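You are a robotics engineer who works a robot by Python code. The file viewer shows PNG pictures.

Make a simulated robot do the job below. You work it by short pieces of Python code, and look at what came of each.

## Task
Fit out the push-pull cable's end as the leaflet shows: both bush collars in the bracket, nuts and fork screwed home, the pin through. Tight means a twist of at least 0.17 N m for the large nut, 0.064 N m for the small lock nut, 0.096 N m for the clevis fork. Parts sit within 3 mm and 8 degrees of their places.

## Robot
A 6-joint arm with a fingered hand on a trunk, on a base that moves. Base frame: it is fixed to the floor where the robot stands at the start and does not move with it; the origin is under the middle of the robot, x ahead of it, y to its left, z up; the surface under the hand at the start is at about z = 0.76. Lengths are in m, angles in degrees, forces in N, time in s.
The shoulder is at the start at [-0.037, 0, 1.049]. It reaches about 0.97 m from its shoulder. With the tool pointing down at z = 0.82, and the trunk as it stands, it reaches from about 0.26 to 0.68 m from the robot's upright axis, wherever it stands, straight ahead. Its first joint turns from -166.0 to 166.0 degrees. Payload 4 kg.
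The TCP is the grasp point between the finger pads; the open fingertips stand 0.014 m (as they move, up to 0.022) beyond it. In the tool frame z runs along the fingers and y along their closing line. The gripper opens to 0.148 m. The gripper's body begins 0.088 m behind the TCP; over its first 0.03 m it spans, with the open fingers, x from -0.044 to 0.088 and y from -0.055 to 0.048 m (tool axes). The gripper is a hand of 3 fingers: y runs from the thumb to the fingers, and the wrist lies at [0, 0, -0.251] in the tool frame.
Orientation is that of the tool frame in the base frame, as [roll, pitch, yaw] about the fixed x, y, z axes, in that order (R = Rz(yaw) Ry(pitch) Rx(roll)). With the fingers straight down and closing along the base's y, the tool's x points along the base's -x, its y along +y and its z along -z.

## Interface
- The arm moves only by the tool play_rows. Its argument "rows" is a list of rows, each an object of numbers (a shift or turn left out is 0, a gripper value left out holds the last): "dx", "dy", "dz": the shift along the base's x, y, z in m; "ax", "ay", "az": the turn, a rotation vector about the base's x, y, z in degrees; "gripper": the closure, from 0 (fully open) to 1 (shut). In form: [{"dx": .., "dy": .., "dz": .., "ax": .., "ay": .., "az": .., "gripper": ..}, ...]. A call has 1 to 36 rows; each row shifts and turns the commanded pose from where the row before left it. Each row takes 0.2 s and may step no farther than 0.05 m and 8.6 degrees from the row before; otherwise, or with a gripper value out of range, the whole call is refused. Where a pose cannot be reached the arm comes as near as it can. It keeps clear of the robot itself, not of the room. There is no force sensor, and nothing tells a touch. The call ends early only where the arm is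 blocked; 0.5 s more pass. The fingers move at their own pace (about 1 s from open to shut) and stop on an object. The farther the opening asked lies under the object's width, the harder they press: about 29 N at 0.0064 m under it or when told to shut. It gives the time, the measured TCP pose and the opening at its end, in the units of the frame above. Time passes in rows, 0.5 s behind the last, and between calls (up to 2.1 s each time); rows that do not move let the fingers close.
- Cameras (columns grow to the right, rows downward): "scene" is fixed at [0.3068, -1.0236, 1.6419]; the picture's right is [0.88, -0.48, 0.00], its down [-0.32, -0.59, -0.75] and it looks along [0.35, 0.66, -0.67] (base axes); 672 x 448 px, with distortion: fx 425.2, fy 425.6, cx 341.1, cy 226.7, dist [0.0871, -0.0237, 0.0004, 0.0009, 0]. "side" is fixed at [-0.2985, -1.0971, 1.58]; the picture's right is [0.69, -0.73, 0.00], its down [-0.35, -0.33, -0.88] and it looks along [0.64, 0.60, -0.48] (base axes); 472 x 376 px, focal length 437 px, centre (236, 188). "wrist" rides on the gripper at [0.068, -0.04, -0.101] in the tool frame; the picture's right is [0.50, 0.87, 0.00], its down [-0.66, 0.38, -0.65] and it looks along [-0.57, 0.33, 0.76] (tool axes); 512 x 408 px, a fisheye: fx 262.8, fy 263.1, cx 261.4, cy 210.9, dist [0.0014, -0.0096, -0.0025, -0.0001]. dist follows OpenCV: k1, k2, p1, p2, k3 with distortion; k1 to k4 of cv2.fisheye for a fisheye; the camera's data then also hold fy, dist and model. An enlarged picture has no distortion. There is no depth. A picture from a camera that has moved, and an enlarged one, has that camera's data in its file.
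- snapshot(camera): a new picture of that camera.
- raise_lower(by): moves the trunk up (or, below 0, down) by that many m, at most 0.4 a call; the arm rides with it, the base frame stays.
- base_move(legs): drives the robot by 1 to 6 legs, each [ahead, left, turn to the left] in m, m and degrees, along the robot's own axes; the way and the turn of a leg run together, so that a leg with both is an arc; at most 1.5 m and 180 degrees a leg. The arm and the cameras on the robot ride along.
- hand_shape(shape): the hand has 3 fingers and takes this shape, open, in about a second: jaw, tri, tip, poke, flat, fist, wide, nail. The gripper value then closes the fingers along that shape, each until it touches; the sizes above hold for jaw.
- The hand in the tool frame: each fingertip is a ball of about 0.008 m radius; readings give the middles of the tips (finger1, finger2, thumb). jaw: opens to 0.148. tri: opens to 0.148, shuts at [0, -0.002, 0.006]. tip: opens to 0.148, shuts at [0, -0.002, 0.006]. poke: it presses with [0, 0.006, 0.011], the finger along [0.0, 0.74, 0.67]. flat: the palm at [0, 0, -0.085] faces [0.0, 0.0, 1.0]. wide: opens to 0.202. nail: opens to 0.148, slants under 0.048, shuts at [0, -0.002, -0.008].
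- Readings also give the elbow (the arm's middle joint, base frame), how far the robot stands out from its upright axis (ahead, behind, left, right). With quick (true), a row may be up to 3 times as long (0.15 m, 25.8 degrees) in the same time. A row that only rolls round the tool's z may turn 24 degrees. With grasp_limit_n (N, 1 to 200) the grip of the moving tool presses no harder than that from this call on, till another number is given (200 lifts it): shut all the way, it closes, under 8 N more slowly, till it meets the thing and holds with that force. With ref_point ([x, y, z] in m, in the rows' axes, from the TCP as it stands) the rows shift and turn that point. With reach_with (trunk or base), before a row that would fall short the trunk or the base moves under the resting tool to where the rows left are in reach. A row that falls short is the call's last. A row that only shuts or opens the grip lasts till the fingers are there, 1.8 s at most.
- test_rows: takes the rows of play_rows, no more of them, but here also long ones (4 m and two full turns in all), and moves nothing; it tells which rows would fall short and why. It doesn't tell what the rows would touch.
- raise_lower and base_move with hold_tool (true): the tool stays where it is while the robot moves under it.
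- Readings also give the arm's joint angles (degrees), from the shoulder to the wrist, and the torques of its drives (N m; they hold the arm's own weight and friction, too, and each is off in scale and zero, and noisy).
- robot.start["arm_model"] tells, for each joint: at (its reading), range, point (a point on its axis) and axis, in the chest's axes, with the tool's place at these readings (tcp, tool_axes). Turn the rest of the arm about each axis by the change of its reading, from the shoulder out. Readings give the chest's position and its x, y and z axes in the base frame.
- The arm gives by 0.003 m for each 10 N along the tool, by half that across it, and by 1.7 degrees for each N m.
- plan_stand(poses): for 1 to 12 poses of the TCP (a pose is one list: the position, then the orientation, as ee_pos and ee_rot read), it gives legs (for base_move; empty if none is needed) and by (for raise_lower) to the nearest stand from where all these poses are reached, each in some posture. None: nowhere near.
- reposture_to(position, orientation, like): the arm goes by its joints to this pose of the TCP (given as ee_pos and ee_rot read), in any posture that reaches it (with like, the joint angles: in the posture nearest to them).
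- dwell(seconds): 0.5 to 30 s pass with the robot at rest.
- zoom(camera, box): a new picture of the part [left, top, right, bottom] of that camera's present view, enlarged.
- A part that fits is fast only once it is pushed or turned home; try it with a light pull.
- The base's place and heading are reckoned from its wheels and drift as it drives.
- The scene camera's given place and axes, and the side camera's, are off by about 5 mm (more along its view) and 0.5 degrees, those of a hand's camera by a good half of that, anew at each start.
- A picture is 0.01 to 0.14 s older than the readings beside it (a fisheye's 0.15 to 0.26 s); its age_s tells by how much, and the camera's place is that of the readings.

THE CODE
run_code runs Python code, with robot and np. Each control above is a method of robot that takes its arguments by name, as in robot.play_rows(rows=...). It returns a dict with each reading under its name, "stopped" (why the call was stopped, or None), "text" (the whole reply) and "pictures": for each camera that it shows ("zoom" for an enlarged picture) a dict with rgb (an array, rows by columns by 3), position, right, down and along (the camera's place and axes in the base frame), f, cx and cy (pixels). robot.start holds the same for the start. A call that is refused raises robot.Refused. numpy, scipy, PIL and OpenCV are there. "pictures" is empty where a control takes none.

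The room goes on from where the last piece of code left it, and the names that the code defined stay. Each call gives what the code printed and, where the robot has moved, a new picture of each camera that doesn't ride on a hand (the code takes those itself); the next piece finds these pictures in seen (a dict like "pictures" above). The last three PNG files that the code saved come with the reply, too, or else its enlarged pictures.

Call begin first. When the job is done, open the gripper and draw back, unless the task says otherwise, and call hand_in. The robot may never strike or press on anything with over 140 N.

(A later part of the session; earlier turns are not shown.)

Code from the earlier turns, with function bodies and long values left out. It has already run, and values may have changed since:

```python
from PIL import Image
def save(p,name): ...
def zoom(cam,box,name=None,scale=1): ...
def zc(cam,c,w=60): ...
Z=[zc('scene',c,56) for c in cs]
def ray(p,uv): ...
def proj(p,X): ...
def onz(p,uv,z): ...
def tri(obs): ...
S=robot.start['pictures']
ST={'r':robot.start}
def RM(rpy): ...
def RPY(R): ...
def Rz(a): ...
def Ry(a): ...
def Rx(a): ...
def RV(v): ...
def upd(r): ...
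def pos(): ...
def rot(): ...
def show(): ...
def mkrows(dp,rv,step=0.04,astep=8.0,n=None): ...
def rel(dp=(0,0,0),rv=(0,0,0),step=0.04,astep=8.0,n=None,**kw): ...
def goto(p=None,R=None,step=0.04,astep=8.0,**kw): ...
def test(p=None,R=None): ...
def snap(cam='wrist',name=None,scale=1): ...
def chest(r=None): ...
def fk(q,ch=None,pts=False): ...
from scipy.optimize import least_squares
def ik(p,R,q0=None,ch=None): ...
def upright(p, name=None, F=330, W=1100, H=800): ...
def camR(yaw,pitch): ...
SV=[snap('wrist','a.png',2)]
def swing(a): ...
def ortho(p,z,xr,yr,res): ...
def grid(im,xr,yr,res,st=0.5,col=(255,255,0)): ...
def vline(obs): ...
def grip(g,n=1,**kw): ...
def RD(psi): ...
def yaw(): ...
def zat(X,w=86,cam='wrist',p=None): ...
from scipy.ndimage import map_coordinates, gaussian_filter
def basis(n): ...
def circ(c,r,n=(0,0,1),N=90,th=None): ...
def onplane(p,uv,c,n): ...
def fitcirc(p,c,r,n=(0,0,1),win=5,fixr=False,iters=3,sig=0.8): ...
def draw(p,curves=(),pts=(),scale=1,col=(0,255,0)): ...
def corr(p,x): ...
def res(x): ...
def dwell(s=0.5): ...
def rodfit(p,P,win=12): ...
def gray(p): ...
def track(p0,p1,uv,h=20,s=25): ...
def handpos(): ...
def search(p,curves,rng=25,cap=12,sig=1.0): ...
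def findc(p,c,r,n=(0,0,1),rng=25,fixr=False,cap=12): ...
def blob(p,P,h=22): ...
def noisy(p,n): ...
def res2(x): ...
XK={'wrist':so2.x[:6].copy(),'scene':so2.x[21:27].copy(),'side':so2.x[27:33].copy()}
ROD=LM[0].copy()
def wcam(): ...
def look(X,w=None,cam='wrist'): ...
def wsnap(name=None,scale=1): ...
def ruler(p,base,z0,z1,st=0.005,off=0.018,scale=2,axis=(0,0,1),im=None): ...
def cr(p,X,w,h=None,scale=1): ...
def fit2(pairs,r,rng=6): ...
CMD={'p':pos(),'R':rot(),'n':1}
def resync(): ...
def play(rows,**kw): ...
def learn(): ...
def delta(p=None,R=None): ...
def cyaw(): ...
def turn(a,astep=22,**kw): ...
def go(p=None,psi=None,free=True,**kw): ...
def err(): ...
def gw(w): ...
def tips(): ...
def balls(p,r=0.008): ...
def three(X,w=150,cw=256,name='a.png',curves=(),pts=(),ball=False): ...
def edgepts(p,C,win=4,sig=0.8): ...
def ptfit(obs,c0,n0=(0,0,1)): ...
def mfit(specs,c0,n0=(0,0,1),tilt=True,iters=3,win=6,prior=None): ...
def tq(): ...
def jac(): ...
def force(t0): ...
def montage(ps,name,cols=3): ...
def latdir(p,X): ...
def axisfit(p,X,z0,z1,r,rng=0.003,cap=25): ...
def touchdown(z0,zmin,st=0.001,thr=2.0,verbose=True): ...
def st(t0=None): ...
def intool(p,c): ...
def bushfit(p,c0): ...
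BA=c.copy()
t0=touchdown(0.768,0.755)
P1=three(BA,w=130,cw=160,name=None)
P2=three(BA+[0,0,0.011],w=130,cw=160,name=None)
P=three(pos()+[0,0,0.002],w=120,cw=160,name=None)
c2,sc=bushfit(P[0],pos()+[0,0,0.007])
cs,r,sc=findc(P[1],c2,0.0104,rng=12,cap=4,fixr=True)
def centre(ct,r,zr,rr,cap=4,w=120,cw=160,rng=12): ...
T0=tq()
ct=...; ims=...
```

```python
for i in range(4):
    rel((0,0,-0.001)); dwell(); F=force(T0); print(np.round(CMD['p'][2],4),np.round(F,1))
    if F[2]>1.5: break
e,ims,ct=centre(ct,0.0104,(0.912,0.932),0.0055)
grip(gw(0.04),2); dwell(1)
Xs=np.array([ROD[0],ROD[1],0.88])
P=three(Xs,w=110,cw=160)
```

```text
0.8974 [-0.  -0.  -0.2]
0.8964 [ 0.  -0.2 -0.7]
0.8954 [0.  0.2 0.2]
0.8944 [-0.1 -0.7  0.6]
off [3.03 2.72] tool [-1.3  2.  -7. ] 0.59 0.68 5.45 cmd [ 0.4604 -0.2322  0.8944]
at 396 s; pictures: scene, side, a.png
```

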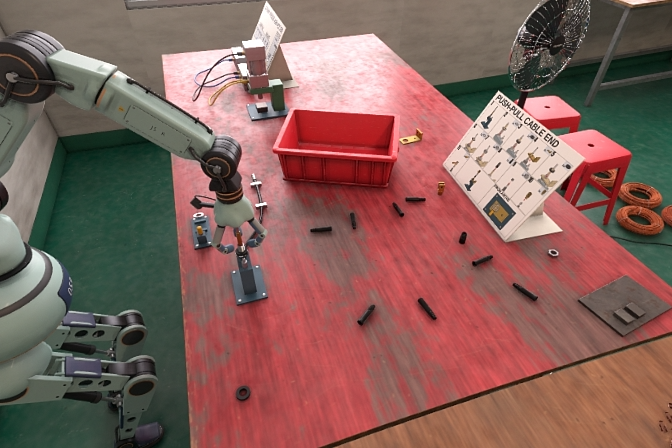

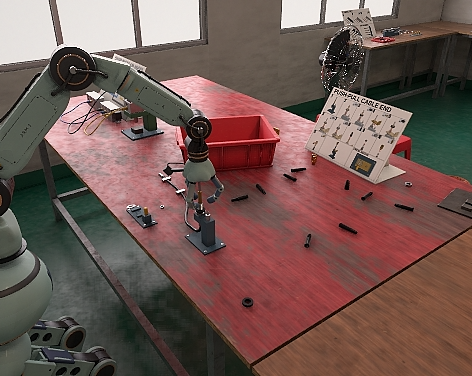

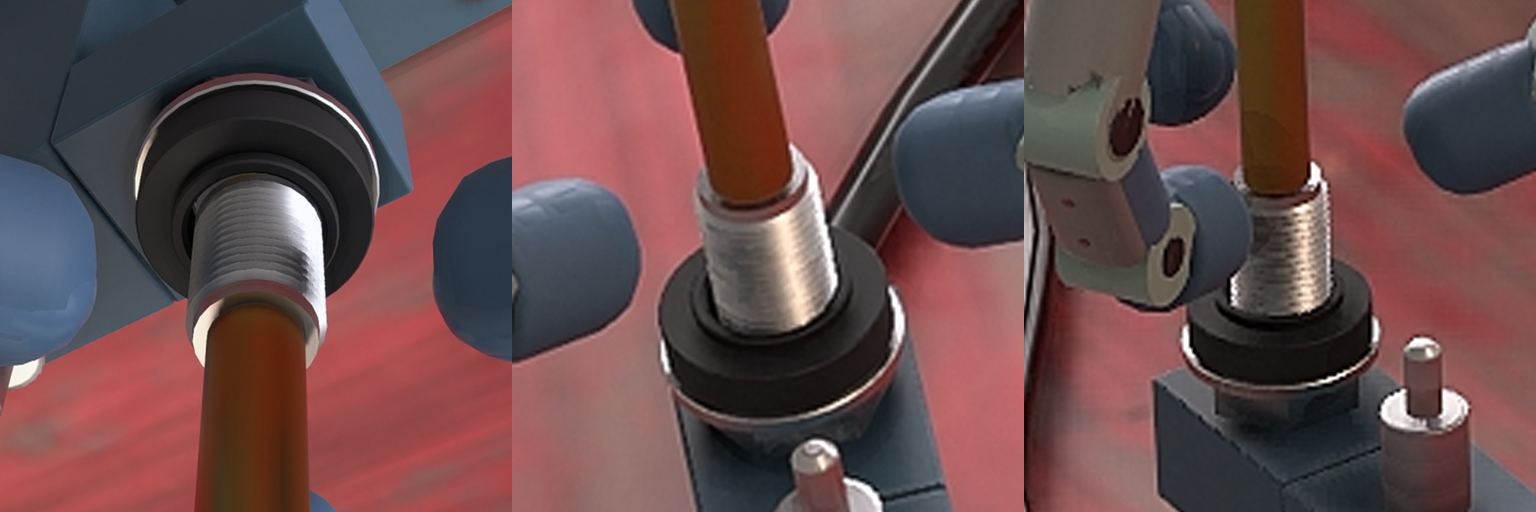

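```python
go([ROD[0],ROD[1],1.03],110,step=0.025)
upd(robot.hand_shape(shape='tip'))
SC=corr(S['scene'],XK['scene']); SD=corr(S['side'],XK['side'])
AN=-10.3
def room(X): X=np.array(X,float); return np.r_[Rz(-AN)[:2,:2]@X[:2],X[2:]]
def unroom(U): U=np.array(U,float); return np.r_[Rz(AN)[:2,:2]@U[:2],U[2:]]
for n,uv in [('near1',(162,55.5)),('near2',(190.5,440)),('far1',(373,34)),('far2',(620,277)),('end1',(672,335)),('end2',(330,445)),('leaf1',(443,167)),('leaf2',(505,242)),('leaf3',(562,231))]:
    print(n,room(onz(SC,uv,0.76)))
print('leaftop',room(tri([(SC,(499,91)),(SD,(334,87))])[0]),room(tri([(SC,(585,159)),(SD,(412,112))])[0]))
print('binrim',room(tri([(SC,(399,115)),(SD,(263,115))])[0]),room(tri([(SC,(397,157)),(SD,(280,139))])[0]))
print('fan',room(tri([(SC,(553,48)),(SD,(350,63))])[0]))
Zc=[corr(z,XK['scene']) for z in Z]
PARTS=dict(nut=onz(Zc[2],(344,217),0.768),boot=onz(Zc[3],(325,712-448),0.762),fork=onz(Zc[4],(323,738-448),0.762),hole=onz(Zc[5],(258,263),0.764),small=onz(Zc[5],(370,238),0.764),
 fl1=onz(Zc[5],(381,203),0.764),fl2=onz(Zc[5],(442,257),0.764),e1=onz(Zc[5],(236,304),0.764),bushB=onz(Zc[1],(336,216),0.768))
for k,v in PARTS.items(): print(k,v,room(v))
print(room(onz(corr(SV[1],XK['wrist']),(376/2,456/2),0.76)),room(onz(corr(SV[2],XK['wrist']),(371/2,710/2),0.76)))
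```

```text
near1 [0.3213 1.5791 0.76  ]
near2 [ 0.3251 -0.5227  0.76  ]
far1 [1.5389 1.5824 0.76  ]
far2 [ 1.4491 -0.4441  0.76  ]
end1 [ 1.421 -0.623  0.76 ]
end2 [ 0.5804 -0.6198  0.76  ]
leaf1 [1.2601 0.1733 0.76  ]
leaf2 [ 1.2421 -0.2361  0.76  ]
leaf3 [ 1.4304 -0.2464  0.76  ]
leaftop [1.4124 0.1725 1.0252] [ 1.3719 -0.2572  1.0354]
binrim [1.1499 0.3515 0.8964] [1.0319 0.0991 0.8918]
fan [1.8098 0.4232 1.0303]
nut [ 1.2594 -0.5549  0.768 ] [ 1.3383 -0.3208  0.768 ]
boot [ 1.069  -0.3944  0.762 ] [ 1.1223 -0.197   0.762 ]
fork [ 1.1586 -0.1778  0.762 ] [1.1717 0.0322 0.762 ]
hole [1.2545 0.1607 0.764 ] [1.2055 0.3825 0.764 ]
small [1.2969 0.1564 0.764 ] [1.2481 0.3857 0.764 ]
fl1 [1.3139 0.1734 0.764 ] [1.2617 0.4055 0.764 ]
fl2 [1.3108 0.135  0.764 ] [1.2655 0.3672 0.764 ]
e1 [1.2331 0.1427 0.764 ] [1.1877 0.3609 0.764 ]
bushB [ 0.3455 -0.5349  0.768 ] [ 0.4356 -0.4645  0.768 ]
[ 1.5353 -0.941   0.76  ] [ 0.3254 -0.9375  0.76  ]
at 399 s; pictures: scene, side
```

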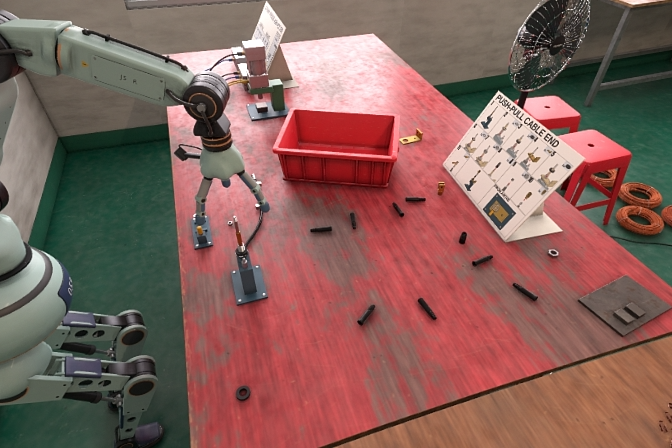

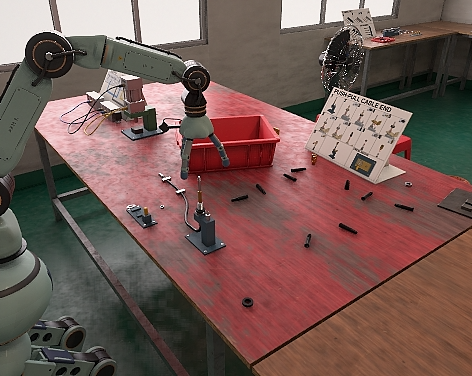

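```python
TT={'a':0.0,'t':np.zeros(3)}
def tru(X): return Rz(TT['a'])@np.array(X,float)+TT['t']
def pos(): return tru(ST['r']['ee_pos'])
def rot(): return Rz(TT['a'])@RM(ST['r']['ee_rot'])
def chest(r=None):
    r=r or ST['r']; return tru(r['chest position']),Rz(TT['a'])@np.array(r['chest axes']).T
def base():
    b=ST['r']['robot x, y, heading']; p=tru([b[0],b[1],0]); return np.array([p[0],p[1],b[2]+TT['a']])
def rbase():
    b=base(); u=room(b[:2]); return np.array([u[0],u[1],(b[2]-AN+90)%360-90])
def trupic(p):
    q=dict(p); q['position']=tru(p['position'])
    for k in ['right','down','along']: q[k]=Rz(TT['a'])@np.array(p[k])
    return q
def torows(rows):
    out=[]; Ri=Rz(-TT['a'])
    for x in rows:
        d=Ri@[x.get(k,0) for k in('dx','dy','dz')]; a=Ri@[x.get(k,0) for k in('ax','ay','az')]
        y=dict(zip(('dx','dy','dz','ax','ay','az'),map(float,np.r_[d,a])))
        if 'gripper' in x: y['gripper']=float(x['gripper'])
        out.append(y)
    return out
def play(rows,**kw):
    r=None
    for i in range(0,len(rows),36):
        ch=rows[i:i+36]
        r=upd(robot.play_rows(rows=torows(ch),**kw))
        if r.get('stopped') or 'out of reach' in r['text']:
            print(r['text']); resync(); raise RuntimeError('move ended early')
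        for x in ch:
            CMD['p']=CMD['p']+np.array([x.get(k,0) for k in('dx','dy','dz')]); CMD['R']=RV([x.get(k,0) for k in('ax','ay','az')])@CMD['R']
    return r
def test(p=None,R=None):
    dp,rv=delta(p,R); return robot.test_rows(rows=torows(mkrows(dp,rv,0.1,15)))['text']
def yaw():
    R=rot(); a=np.degrees(np.arctan2(R[1,0],R[0,0])); q=ST['r']['joint angles']
    e=90-q[0]-q[6]+hd()
    return a+360*np.round((e-a)/360)
def hd(): return (base()[2]+90)%360-90
def look(X,w=None,cam='wrist'):
    if cam=='wrist': p=wcam(); W,H=512,408
    else: p=corr(S[cam],XK[cam]); H,W=S[cam]['rgb'].shape[:2]
    w=w or {'wrist':86,'scene':112,'side':79}[cam]
    c=proj(p,X); h=w*H/W if cam!='wrist' else min(w,H)
    c=np.clip(c,[w/2,h/2],[W-w/2,H-h/2])
    z=corr(zoom(cam,[float(c[0]-w/2),float(c[1]-h/2),float(c[0]+w/2),float(c[1]+h/2)]),XK[cam])
    if cam=='wrist': z=trupic(z)
    z['ee']=(pos(),rot()); z['cam']=cam
    return z
def wsnap(name=None,scale=1):
    p=trupic(corr(snap('wrist',name,scale),XK['wrist'])); p['ee']=(pos(),rot()); p['cam']='wrist'; return p
def shiftT(dt,da=0,about=None):
    """the truth is the present belief turned by da about a point and shifted by dt"""
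    about=pos() if about is None else np.array(about,float); R=Rz(da); dt=np.r_[dt,0][:3]
    f=lambda X:about+R@(X-about)+dt
    TT['t']=f(TT['t']); TT['a']+=da; CMD['p']=f(CMD['p']); CMD['R']=R@CMD['R']
def walk(legs,**kw):
    r=upd(robot.base_move(legs=[[float(v) for v in l] for l in legs],**kw)); dwell(0.5); resync()
    print('room base',rbase(),'tcp',room(pos()),[l for l in r['text'].split('\n') if not any(l.startswith(k) for k in ['time','ee_','grip','shape','finger','joint','elbow','trunk t','robot x','chest','stands'])]); return r
def legto(u,v,h=None):
    b=rbase(); d=Rz(-b[2])[:2,:2]@(np.array([u,v])-b[:2]); a=0 if h is None else (h-b[2]+180)%360-180
    if abs(a)>1e-3:
        t=np.radians(a); V=np.array([[np.sin(t),-(1-np.cos(t))],[1-np.cos(t),np.sin(t)]])/t; d=np.linalg.solve(V,d)
    return [d[0],d[1],a]
UN,UF,VE,VS=0.323,1.535,-0.94,-0.621
def edgeloc(p,apply=True,maxr=1.1,name=None):
    im=gaussian_filter(np.asarray(p['rgb']).astype(float),(0.7,0.7,0)); s=(im[...,0]-im[...,1])/(im.sum(2)+20)
    obs=[]; pts=[]
    E=[(0,UN,np.arange(VE+0.02,1.5,0.02),1),(0,UF,np.arange(VE+0.02,1.5,0.02),-1),(1,VE,np.arange(UN+0.02,UF-0.01,0.02),1),(1,VS,np.arange(UN+0.03,UF-0.02,0.02),0)]
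    ds=np.arange(-0.12,0.1201,0.002)
    for ax,val,ts,sg in E:
        for t in ts:
            U=np.zeros((len(ds),3)); U[:,ax]=val+ds; U[:,1-ax]=t; U[:,2]=0.76
            X=U@Rz(AN).T; c=X[len(ds)//2]-p['position']
            if np.linalg.norm(c)>maxr or c@p['along']/np.linalg.norm(c)<0.55: continue
            uv=proj(p,X); ok=(uv[:,0]>2)&(uv[:,0]<509)&(uv[:,1]>2)&(uv[:,1]<370)
            if ok.sum()<25: continue
            v=map_coordinates(s,[uv[:,1],uv[:,0]],order=1,mode='nearest'); rgb=np.stack([map_coordinates(im[...,k],[uv[:,1],uv[:,0]],order=1,mode='nearest') for k in range(3)],1)
            if sg:
                green=(v<-0.08)&(rgb[:,1]>rgb[:,2])&ok; tab=(v>0.03)&ok
                if sg<0: cand=[i for i in range(7,len(ds)-7) if v[i]>-0.02>=v[i+1] and green[i+4:i+7].all() and tab[i-6:i-3].all()]
                else: cand=[i for i in range(7,len(ds)-7) if v[i]<=-0.02<v[i+1] and green[i-6:i-3].all() and tab[i+4:i+7].all()]
                if len(cand)!=1: continue
                i=cand[0]
            else:
                L=rgb.sum(1); d=np.minimum(L[:-8],L[8:])/(L[4:-4]+1)*((v[:-8]>0.03)&(v[8:]>0.03)&ok[:-8]&ok[8:]&(rgb[:-8,1]>rgb[:-8,2]+6)); i=d.argmax()+4
                if d.max()<1.2: continue
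            obs.append((ax,val,U[i,:2]+(0.001 if sg else 0)*np.eye(2)[ax])); pts.append(X[i])
    c0=room(p['position'])[:2]
    def f(x): return np.r_[[((Rz(x[2])[:2,:2]@(U-c0)+c0+x[:2]/1000)[ax]-val)*1000/3 for ax,val,U in obs],x[:2]/100,x[2]/5]
    so=least_squares(f,np.zeros(3),loss='soft_l1'); so=least_squares(f,so.x,loss='cauchy')
    print('edge fit',np.round(so.x,2),'n',[sum(1 for o in obs if o[1]==k) for k in (UN,UF,VE,VS)],'med',np.round(np.median(abs(so.fun))*3,1))
    if name: Image.fromarray(draw(p,[np.array(pts)] if pts else [],scale=1.5)).save(name)
    if apply: shiftT(unroom(np.r_[so.x[:2]/1000,0]),so.x[2],p['position']); print('room base now',rbase())
    return so.x
grip(gw(0.14))
go([0.47,-0.09,1.15],-30)
edgeloc(wsnap(),apply=False,name='a.png')
r=walk([legto(0.0,-0.35,0)]); print(r['text'])
edgeloc(wsnap(),apply=False,name='b.png')
```

```text
edge fit [ 2.44 -3.92 -0.05] n [49, 0, 0, 11] med 0.7
room base [-0.0049 -0.3515 -0.1   ] tcp [ 0.4628 -0.4439  1.1481] []
time: 407.4
ee_pos: [0.3763, -0.519, 1.148]
ee_rot: [-180.0, 0.1, -40.5]
grip_width: 0.1395
shape: tip
fingertips: [[0.0667, 0.0394, 0.0065], [-0.0669, 0.0389, 0.0053], [-0.0005, -0.0777, 0.0063]]
joint angles: [11.6, 10.5, 0.0, 73.5, 2.0, 85.9, 108.5]
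joint torques: [0.65, -20.73, 0.37, -5.09, -0.09, -0.09, 0.03]
elbow: [0.0552, -0.3901, 1.386]
trunk travel left (down, up): [-0.2, 0.116]
robot x, y, heading: [-0.0677, -0.3448, -10.4]
stands out: [0.579, 0.308, 0.356, 0.26]
chest position: [-0.1342, -0.3327, 1.0537]
chest axes: [[0.9676, -0.178, -0.1789], [0.1809, 0.9835, -0.0002], [0.176, -0.0321, 0.9839]]
edge fit [ 3.8   4.55 -0.25] n [36, 0, 10, 13] med 0.7
at 408 s; pictures: scene, side, a.png, b.png
```

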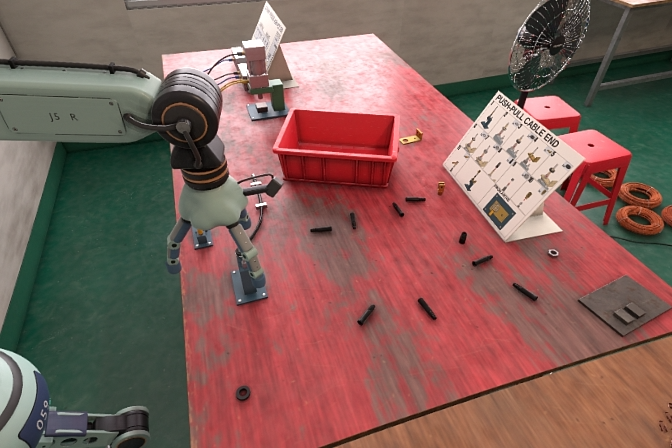

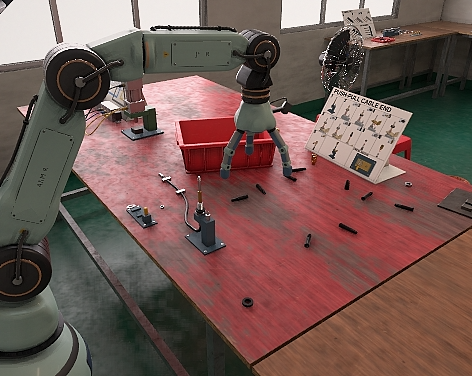

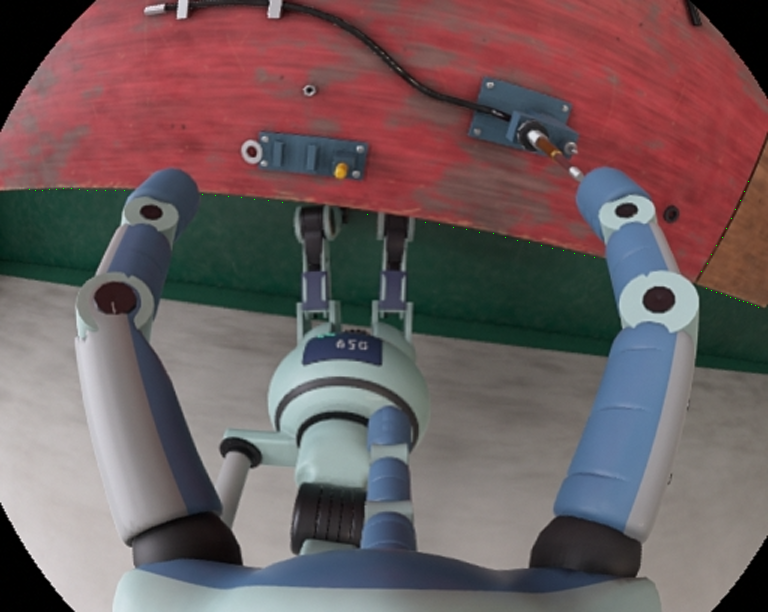

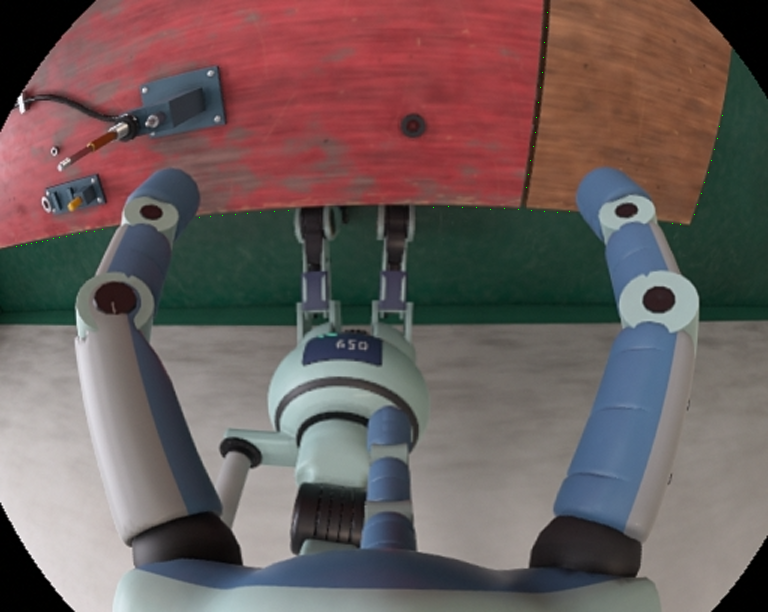

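```python
edgeloc(wsnap())
walk([legto(-0.01,-0.94,0)]); edgeloc(wsnap())
R_=0.335
walk([legto(UN-R_*np.cos(np.pi/4),VE-R_*np.sin(np.pi/4),45)]); edgeloc(wsnap())
walk([legto(UN,VE-R_,90)]); edgeloc(wsnap(),name='a.png')
```

```text
edge fit [ 3.92  4.45 -0.24] n [35, 0, 10, 13] med 0.8
room base now [-0.0006 -0.3448 -0.3391]
room base [-0.0147 -0.9419  0.2609] tcp [ 0.4548 -1.0301  1.149 ] []
edge fit [ 3.28  9.63 -0.1 ] n [21, 0, 7, 10] med 0.7
room base now [-0.0113 -0.9314  0.1659]
room base [ 0.0841 -1.1768 44.3659] tcp [ 0.4828 -0.9172  1.1477] []
edge fit [ 2.72  1.79 -0.06] n [18, 0, 9, 4] med 0.3
room base now [ 0.0865 -1.1745 44.3081]
room base [ 0.3294 -1.2824 89.8081] tcp [ 0.4182 -0.8118  1.1469] []
edge fit [-5.22  2.55  0.22] n [9, 0, 27, 0] med 0.3
room base now [ 0.3264 -1.2802 90.0329]
at 421 s; pictures: scene, side, a.png
```

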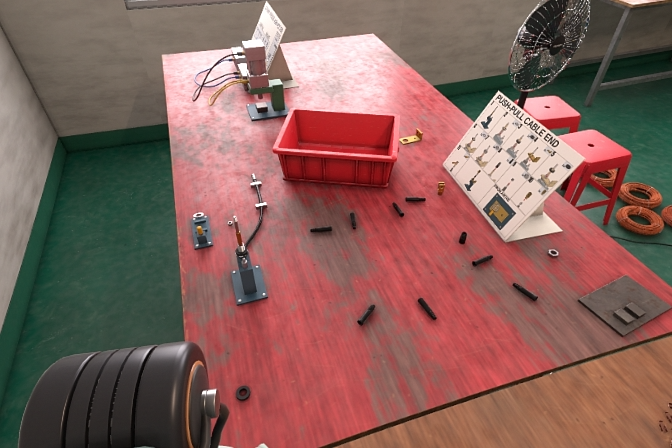

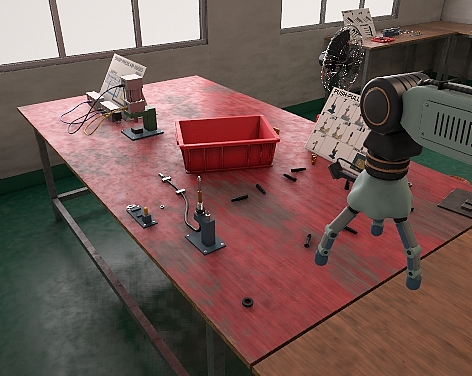

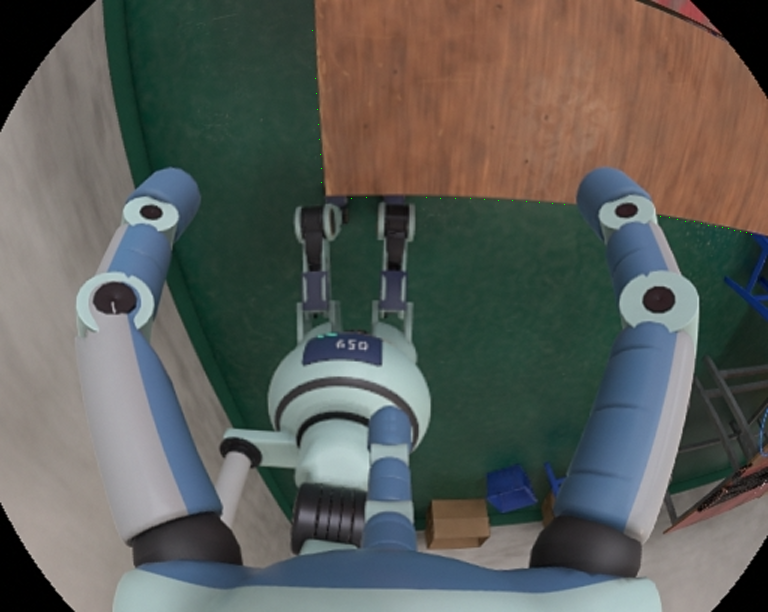

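```python
walk([legto(0.9,VE-R_,90)]); edgeloc(wsnap())
walk([legto(1.45,VE-R_,90)]); edgeloc(wsnap())
psi0=cyaw(); print(psi0)
go(pos()+[0,0,0.08],psi0+80); Fa=wsnap('a.png',2)
go(None,psi0+150); Fb=wsnap('b.png',2)
go(None,psi0)
```

```text
room base [ 0.9032 -1.2743 89.9329] tcp [ 0.9911 -0.8027  1.1482] []
edge fit [ 0.   -0.22  0.1 ] n [0, 0, 29, 0] med 1.0
room base now [ 0.9042 -1.2746 90.0345]
room base [ 1.4486 -1.2671 90.9345] tcp [ 1.5262 -0.7937  1.1481] []
edge fit [-20.65  -0.02  -0.09] n [0, 1, 24, 0] med 0.2
room base now [ 1.4271 -1.267  90.8416]
50.74156038147135
at 440 s; pictures: scene, side, a.png, b.png
```

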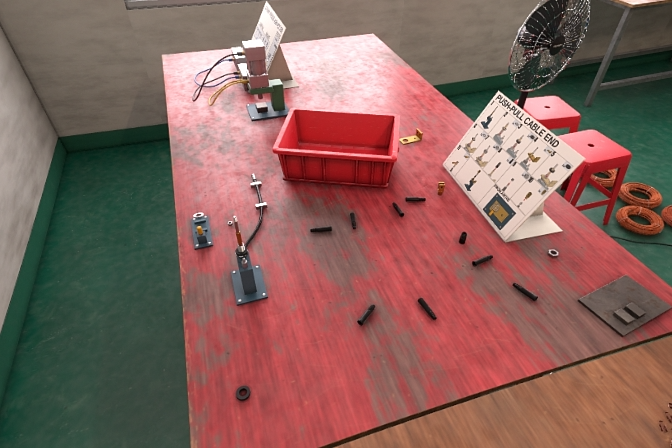

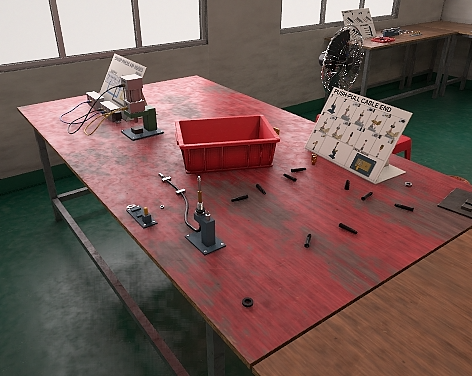

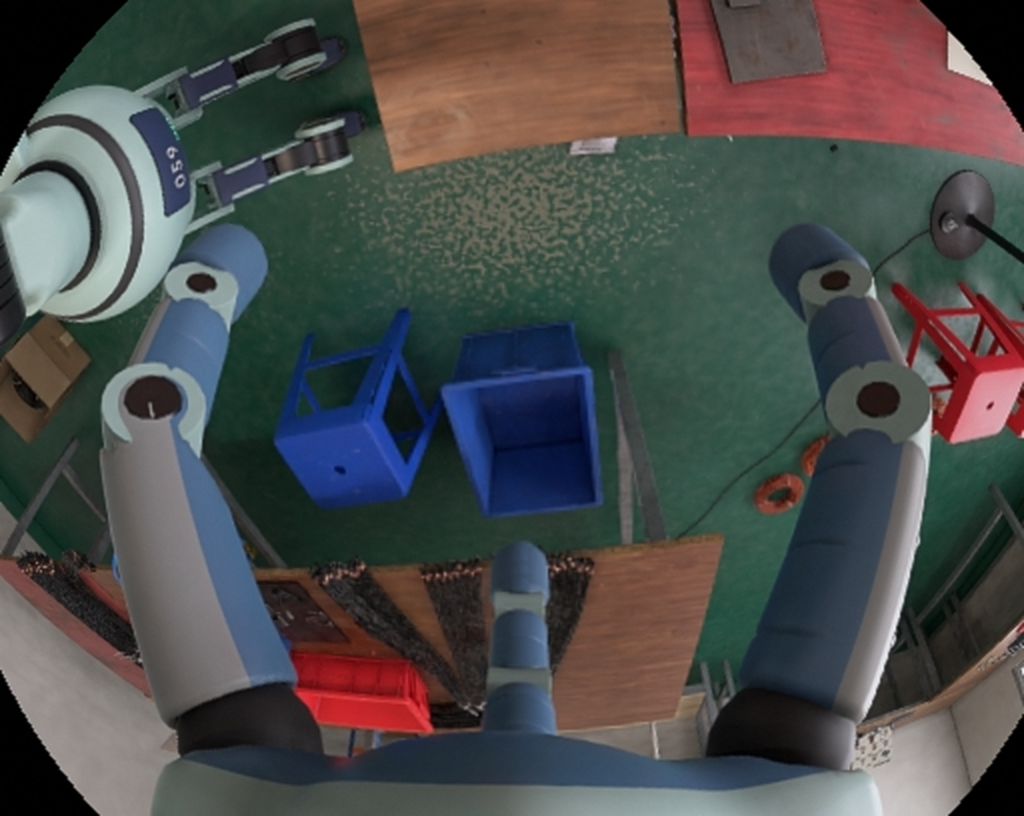

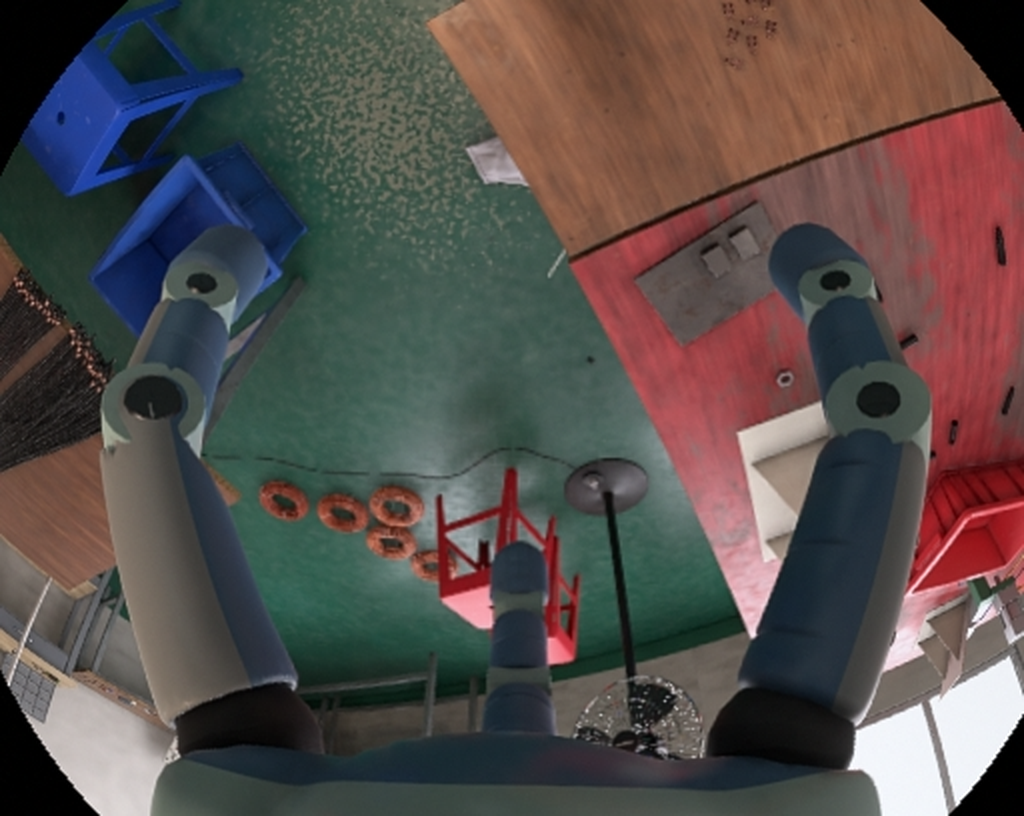

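```python
x=edgeloc(Fa,apply=False); x=edgeloc(Fb,apply=False)
for n,p,uv,z in [('corner',Fa,(395,172),0.76),('seam',Fa,(686,135),0.76),('stoolfoot',Fa,(405,311),0),('stoolfoot2',Fa,(311,336),0),('binb1',Fa,(463,336),0),('binb2',Fa,(573,322),0),('binrim',Fa,(442,385),0.28),('binrim2',Fa,(590,368),0.28),('leg',Fa,(614,353),0),('t2a',Fa,(724,535),0.76),('t2b',Fa,(400,566),0.76),
 ('paper',Fb,(468,148),0),('paper',Fb,(486,183),0),('fanbase',Fb,(606,458),0),('fanbase c',Fb,(606,487),0.02),('rstool',Fb,(511,468),0),('cord',Fb,(515,449),0),('cord',Fb,(450,476),0),('bit',Fb,(590,359),0),('tie',Fb,(550,276),0)]:
    print(n,np.round(room(onz(p,(uv[0]/2,uv[1]/2),z)),3))
print('fan hub',room(tri([(Fb,(640/2,742/2)),(SC,(560,43))])[0]))
```

```text
edge fit [-2.3   1.9   0.85] n [0, 15, 6, 7] med 0.8
edge fit [-7.69  2.18  0.07] n [0, 15, 0, 26] med 0.2
corner [ 1.534 -0.938  0.76 ]
seam [ 1.538 -0.622  0.76 ]
stoolfoot [ 2.087 -1.23   0.   ]
stoolfoot2 [ 2.11  -1.552 -0.   ]
binb1 [ 2.202 -1.081  0.   ]
binb2 [ 2.206 -0.755 -0.   ]
binrim [ 2.169 -1.103  0.28 ]
binrim2 [ 2.176 -0.732  0.28 ]
leg [ 2.332 -0.641  0.   ]
t2a [ 2.254 -0.523  0.76 ]
t2b [ 2.245 -1.157  0.76 ]
paper [ 1.709 -0.698  0.   ]
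paper [ 1.719 -0.595  0.   ]
fanbase [1.85  0.451 0.   ]
fanbase c [1.904 0.576 0.02 ]
rstool [2.174 0.327 0.   ]
cord [2.113 0.251 0.   ]
cord [2.395 0.255 0.   ]
bit [1.723 0.03  0.   ]
tie [ 1.702 -0.278  0.   ]
fan hub [1.8629 0.4519 1.0206]
at 440 s; pictures: none, as the robot has not moved
```

```python
shiftT(unroom([-0.004,0.002,0]))
R2_=0.315
def arcpt(cu,cv,R,h): return (cu-R*np.cos(np.radians(h)),cv-R*np.sin(np.radians(h)),h)
walk([legto(*arcpt(UF,VE,R2_,90))])
for h in [120,150,180]:
    r=walk([legto(*arcpt(UF,VE,R2_,h))]); edgeloc(wsnap(),name='a.png')
    if r['stopped']: break
```

```text
room base [ 1.5287 -1.2528 90.2416] tcp [ 1.6179 -0.7822  1.23  ] []
room base [  1.6988  -1.211  119.9416] tcp [ 1.5367 -0.7605  1.2281] []
edge fit [ 1.73 -3.44 -0.21] n [0, 2, 23, 0] med 0.3
room base now [  1.6986  -1.2152 119.7332]
room base [  1.8069  -1.0972 150.3332] tcp [ 1.4404 -0.7879  1.2297] []
edge fit [-5.46  2.64 -0.1 ] n [0, 13, 10, 7] med 0.2
room base now [  1.8008  -1.0953 150.2348]
room base [  1.8501  -0.9344 179.8348] tcp [ 1.3813 -0.8483  1.2302] []
edge fit [2.06 0.15 0.23] n [0, 18, 0, 15] med 0.7
room base now [  1.8525  -0.932  180.0629]
at 451 s; pictures: scene, side, a.png
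```

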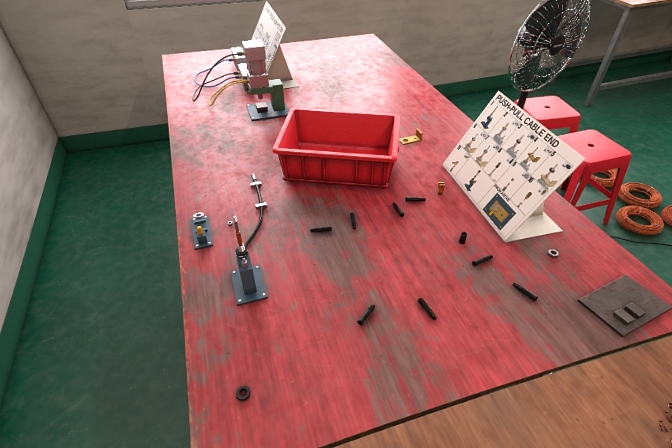

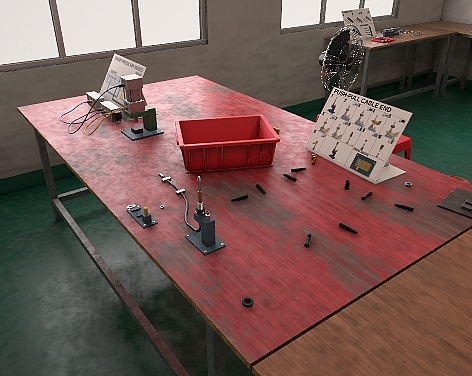

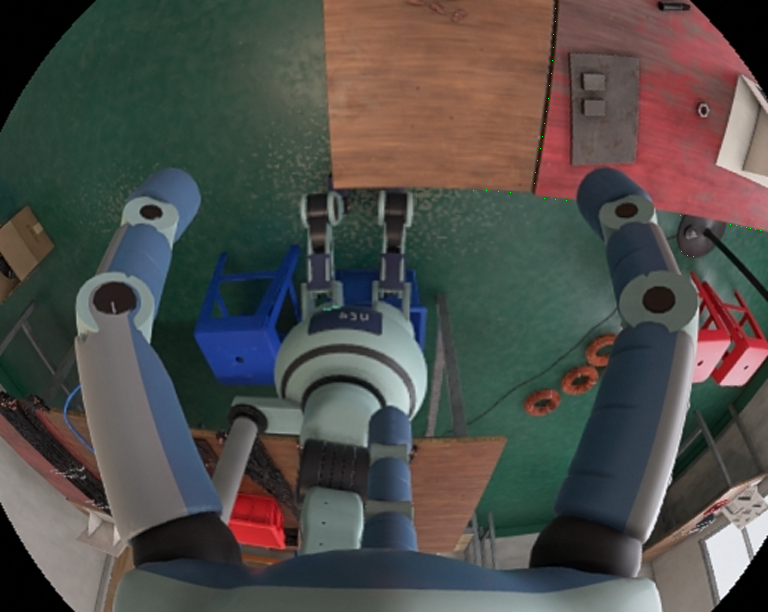

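```python
walk([legto(1.85,-0.45,180)]); edgeloc(wsnap())
walk([legto(1.825,-0.01,180)]); edgeloc(wsnap(),name='a.png')
FL=(PARTS['fl1']+PARTS['fl2'])/2
print(cyaw())
print(ik(FL+[0,0,0.03],RD(84)),ik(FL+[0,0,0.2],RD(84)))
print(test([FL[0],FL[1],1.1],RD(84)))
```

```text
room base [  1.8538  -0.4558 180.0629] tcp [ 1.3822 -0.3649  1.2292] []
edge fit [-2.91 -7.69 -0.2 ] n [0, 32, 10, 15] med 0.8
room base now [  1.8505  -0.4654 179.8653]
room base [  1.827   -0.0112 179.9653] tcp [1.3565 0.0814 1.2289] []
edge fit [-3.92 -5.12  0.09] n [0, 47, 0, 7] med 1.0
room base now [  1.8232  -0.0154 180.0598]
139.65980644443388
(array([ 34.1209,  68.8124,   0.    ,  26.9101,   5.9332,  75.7947, 140.3219]), 2.6295490332382537e-13) (array([ 35.562 ,  62.5299,   0.    ,  12.0647,   6.0333,  94.9237, 141.0838]), 7.444103780747158)
would fall short: row 3, 4 (row 3: joint 5 at its end (1 is at the shoulder); short by 0.036 m and 6.0 degrees; no clear posture reaches the last pose from here; it does with the base 0.2 m ahead and 0.0 to the left; it does with the tool turned by [23.0, 19.0, 0.0] degrees about the base axes; with reach_with the robot looks for a place from which the rows are in reach)
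fingertips at the last pose, as now bent (base frame): [[1.379, 0.205, 1.094], [1.366, 0.072, 1.094], [1.256, 0.15, 1.094]]
at 461 s; pictures: scene, side, a.png
```

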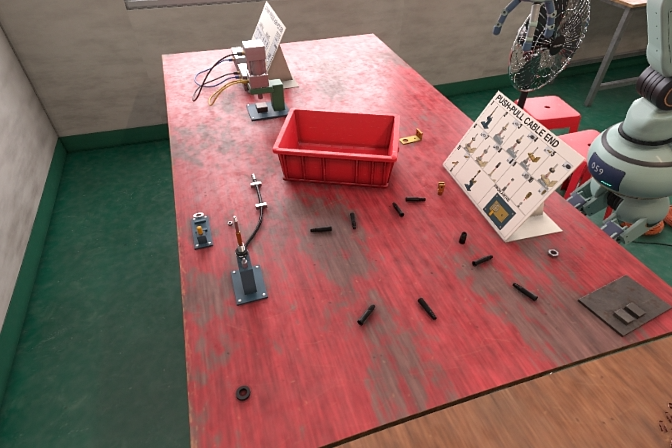

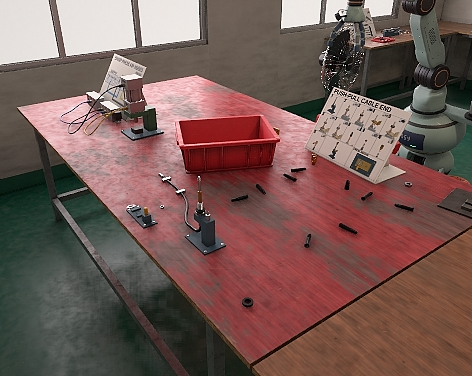

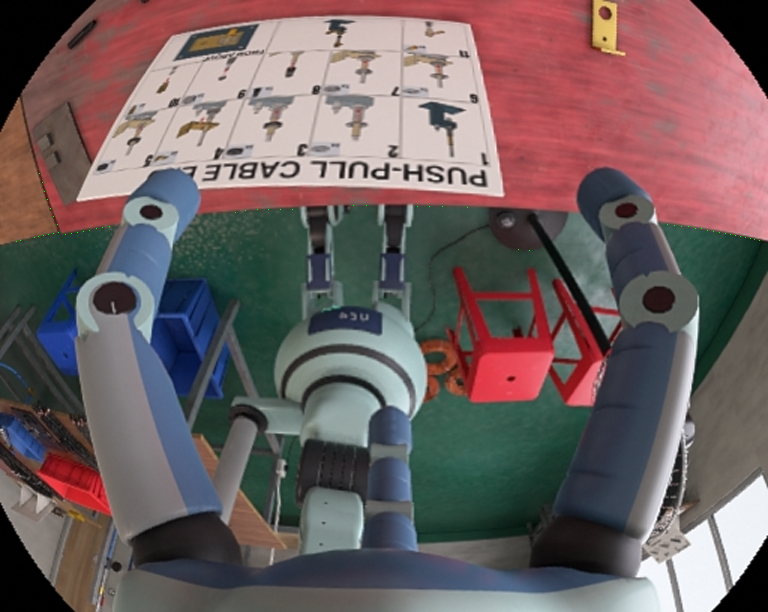

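```python
walk([legto(1.82,0.11,180)]); edgeloc(wsnap())
print(ik(FL+[0,0,0.03],RD(84)),fk(ik(FL+[0,0,0.03],RD(84))[0],pts=True)[2][3:6])
p1=unroom([1.33,0.36,1.12]); print(test(p1,RD(cyaw())))
go(p1); go(unroom([1.28,0.385,0.98]),120)
go(unroom([1.265,0.385,0.93]),140)
BC=(PARTS['hole']+FL)/2+[0,0,0.008]
G1=look(BC,130); wsnap('b.png',1.5)
go(unroom([1.265,0.385,0.93]),70); G2=look(BC,130)
montage([G1,G2,cr(look(BC,cam='scene'),BC,170,170,3)],'a.png')
```

```text
room base [  1.8219   0.1103 179.7598] tcp [1.3478 0.2023 1.2299] []
edge fit [ 0.82 -3.98 -0.  ] n [0, 47, 0, 1] med 0.2
room base now [  1.8228   0.1063 179.7563]
(array([ 25.162 ,  50.9329,   0.    ,  62.8196,   5.1929,  57.0134, 147.8142]), 3.320578784030182e-13) [[ 1.5584 -0.0351  1.2011]
 [ 1.4672  0.0323  1.1726]
 [ 1.3122  0.1542  1.0446]]
every row is in reach
fingertips at the last pose, as now bent (base frame): [[1.369, 0.183, 1.113], [1.472, 0.097, 1.113], [1.345, 0.05, 1.113]]
at 471 s; pictures: scene, side, b.png, a.png
```

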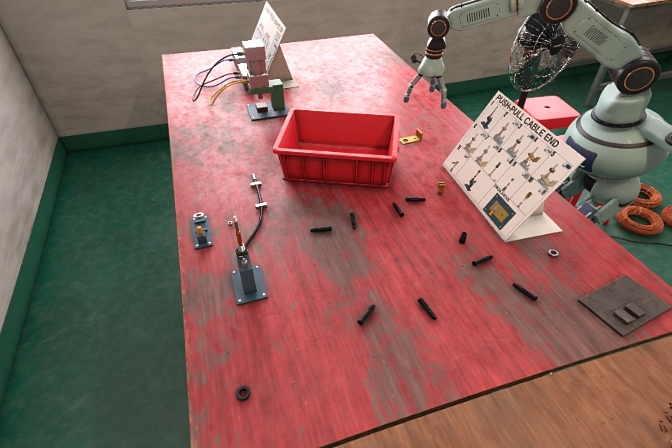

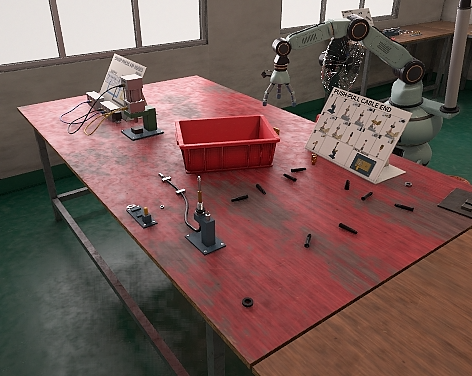

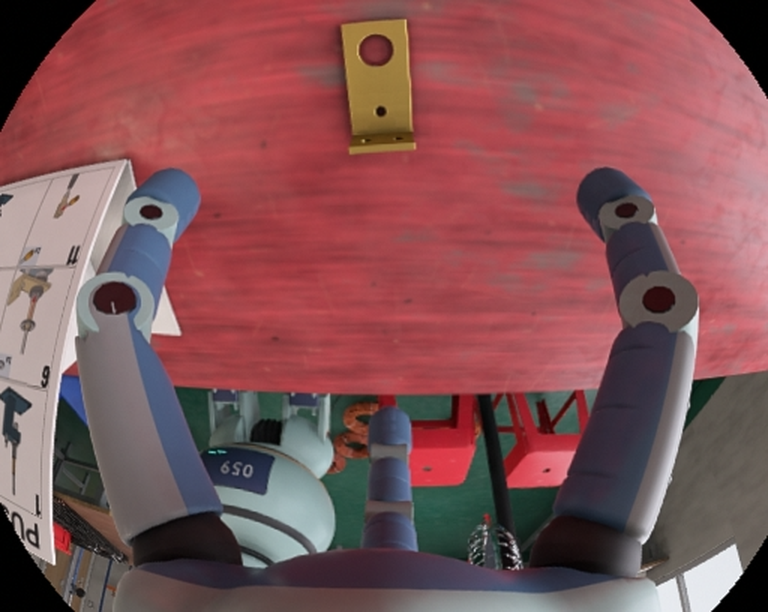

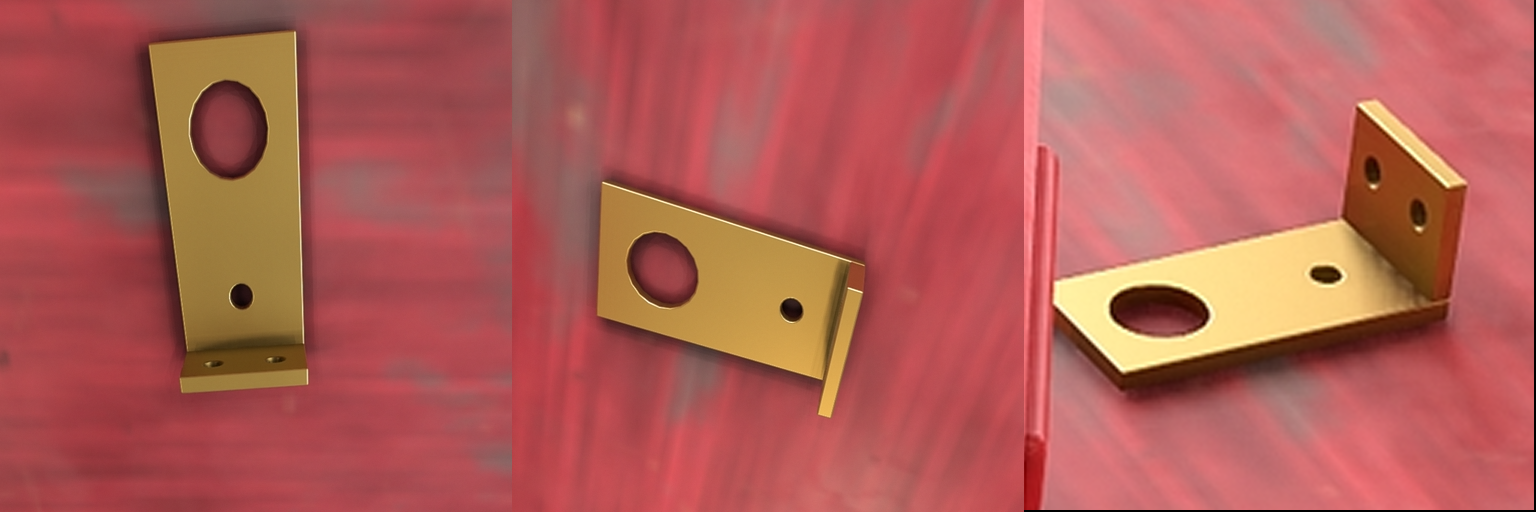

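```python
pts={'hole':((228,129),(150,269)),'small':((241,296),(279,309)),'e_a':((150,44),(86,316)),'e_b':((296,32),(91,182)),'in_a':((187,352),(311,380)),'in_b':((303,344),(337,262)),
'top_in_a':((181,378),(306,414)),'top_out_a':((181,392),(318,417)),'top_in_b':((307,369),(336,288)),'top_out_b':((308,384),(350,292))}
BP={}
for k,(a,b) in pts.items():
    BP[k],e=tri([(G1,a),(G2,b)]); print(k,BP[k],e)
zt=np.mean([BP[k][2] for k in ['hole','small','e_a','e_b']])
h1=[findc(p,[*BP['hole'][:2],zt],0.011,rng=4) for p in (G1,G2)]; h2=[findc(p,[*BP['small'][:2],zt],0.0037,rng=4) for p in (G1,G2)]; print(h1,h2)
H1=(h1[0][0]+h1[1][0])/2; H2=(h2[0][0]+h2[1][0])/2
bx=((BP['in_a']+BP['in_b'])/2-(BP['e_a']+BP['e_b'])/2)*[1,1,0]; bx/=np.linalg.norm(bx); by=np.cross([0,0,1],bx); print(np.degrees(np.arctan2(bx[1],bx[0])),np.degrees(np.arctan2(*(H2-H1)[1::-1])))
for k in BP: print(k,np.round(np.array([(BP[k]-H1)@bx,(BP[k]-H1)@by,BP[k][2]-zt])*1000,1))
for uv in [(214,364),(276,359)]:
    Xh=onplane(G1,uv,(BP['in_a']+BP['in_b'])/2,bx); print('fh',(Xh-H1)@by,Xh[2]-zt)
Gs=cr(look(BC,cam='scene'),BC,170,170,3)
for uv in [(347,173),(394,214)]:
    Xh=onplane(Gs,uv,onz(Gs,(365,260),zt),bx); print('fh scene',Xh[2]-zt)
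```

```text
hole [1.2406 0.157  0.759 ] [0.07, 0.07]
small [1.2832 0.1525 0.7608] [0.12, 0.12]
e_a [1.2194 0.1396 0.7613] [0.37, 0.37]
e_b [1.2239 0.1793 0.7613] [0.18, 0.18]
in_a [1.2965 0.131  0.7616] [0.1, 0.1]
in_b [1.3004 0.1706 0.7635] [0.23, 0.23]
top_in_a [1.2966 0.1313 0.791 ] [0.13, 0.13]
top_out_a [1.3007 0.1303 0.7901] [0.16, 0.16]
top_in_b [1.3009 0.1705 0.7905] [0.07, 0.07]
top_out_b [1.3051 0.1703 0.7911] [0.0, 0.0]
[(array([1.2411, 0.1571, 0.7606]), np.float64(0.011247663613042396), np.float64(1.0)), (array([1.241 , 0.1571, 0.7606]), np.float64(0.011228136970201719), np.float64(1.0))] [(array([1.2834, 0.1525, 0.7606]), np.float64(0.0036892491695165283), np.float64(1.0)), (array([1.2832, 0.1524, 0.7606]), np.float64(0.00373207272844949), np.float64(1.0))]
-6.440404577822955 -6.323795433648654
hole [-0.5 -0.1 -1.6]
small [42.3  0.2  0.2]
e_a [-19.6 -19.8   0.7]
e_b [-19.6  20.1   0.6]
in_a [ 58.  -19.8   1. ]
in_b [57.4 20.1  2.9]
top_in_a [ 58.  -19.4  30.4]
top_out_a [ 62.2 -19.9  29.5]
top_in_b [57.9 20.  29.9]
top_out_b [62.2 20.3 30.5]
fh -0.009531386283995656 0.01866615859429621
fh 0.010598595949998632 0.017769002372784892
fh scene 0.015582063390342515
fh scene 0.01623795993026833
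at 471 s; pictures: 851_zoom.png
```

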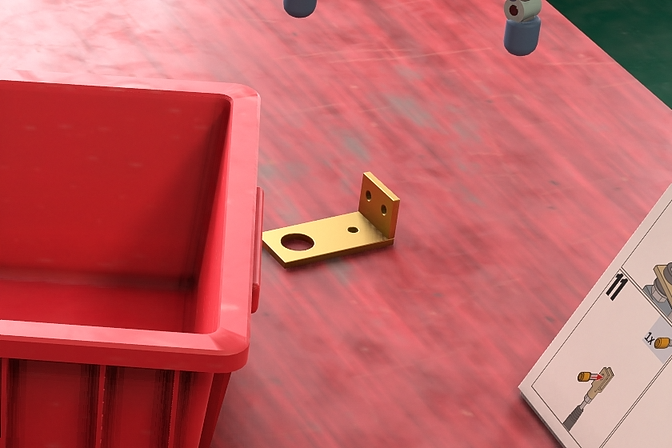

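```python
grip(gw(0.04),grasp_limit_n=20)
GP=H1+0.0628*bx; psiB=83.6
go([GP[0],GP[1],0.84],psiB); go([GP[0],GP[1],0.812],psiB)
p=look(H1+0.03*bx,200); a=findc(p,[*H1[:2],0.763],0.0112,rng=12); b=findc(p,[*H2[:2],0.763],0.0037,rng=12); print(a,b,err())
go([GP[0],GP[1],0.7865],psiB,step=0.008); t0=tq()
Pa=[look(H1+0.03*bx,220),cr(look(BC,cam='scene'),BC,170,170,3)]
for w in [0.025,0.015,0.008]:
    grip(gw(w),2); st(t0)
grip(1.0,2); dwell(); st(t0)
Pb=[look(H1+0.03*bx,220),cr(look(BC,cam='scene'),BC,170,170,3)]
rel((0,0,0.012),step=0.003); dwell(1); st(t0)
Pc=[look(H1+0.03*bx,220),cr(look(BC,cam='scene'),BC,170,170,3)]
montage([Pa[0],Pb[0],Pc[0],Pa[1],Pb[1],Pc[1]],'a.png')
```

```text
(array([1.2402, 0.1567, 0.763 ]), np.float64(0.01123201030857503), np.float64(1.0)) (array([1.2821, 0.152 , 0.763 ]), np.float64(0.0038110237682352924), np.float64(1.0)) (array([ 0.6,  0.5, -0.9]), array([ 0.01,  0.09, -0.12]))
0.0252 [[17.1, 9.9, 5.1], [-16.4, 10.2, 6.8], [0.3, -19.8, 6.1]] [0.5 1.2 0.1] [ 0.1 -0.1  0.4]
0.0148 [[13.2, 7.0, 5.5], [-13.2, 6.8, 5.7], [0.6, -15.0, 5.8]] [0.5 1.2 0.1] [-0.1 -0.1  0.3]
0.0125 [[6.4, 4.4, 2.2], [-3.9, 4.8, 3.2], [0.2, -11.3, 3.7]] [ 0.5  1.2 -0.5] [ 0.2 -0.1  0.3]
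0.0118 [[6.4, 4.4, 2.2], [-3.9, 4.8, 3.2], [0.2, -11.3, 3.7]] [ 0.5  1.2 -0.5] [-0.  -0.2 -0.1]
0.0124 [[6.4, 4.4, 2.2], [-5.7, 5.2, 1.7], [0.2, -11.3, 3.7]] [0.4 2.  0.3] [ 0.3 -0.1 -1.2]
at 484 s; pictures: scene, side, a.png
```

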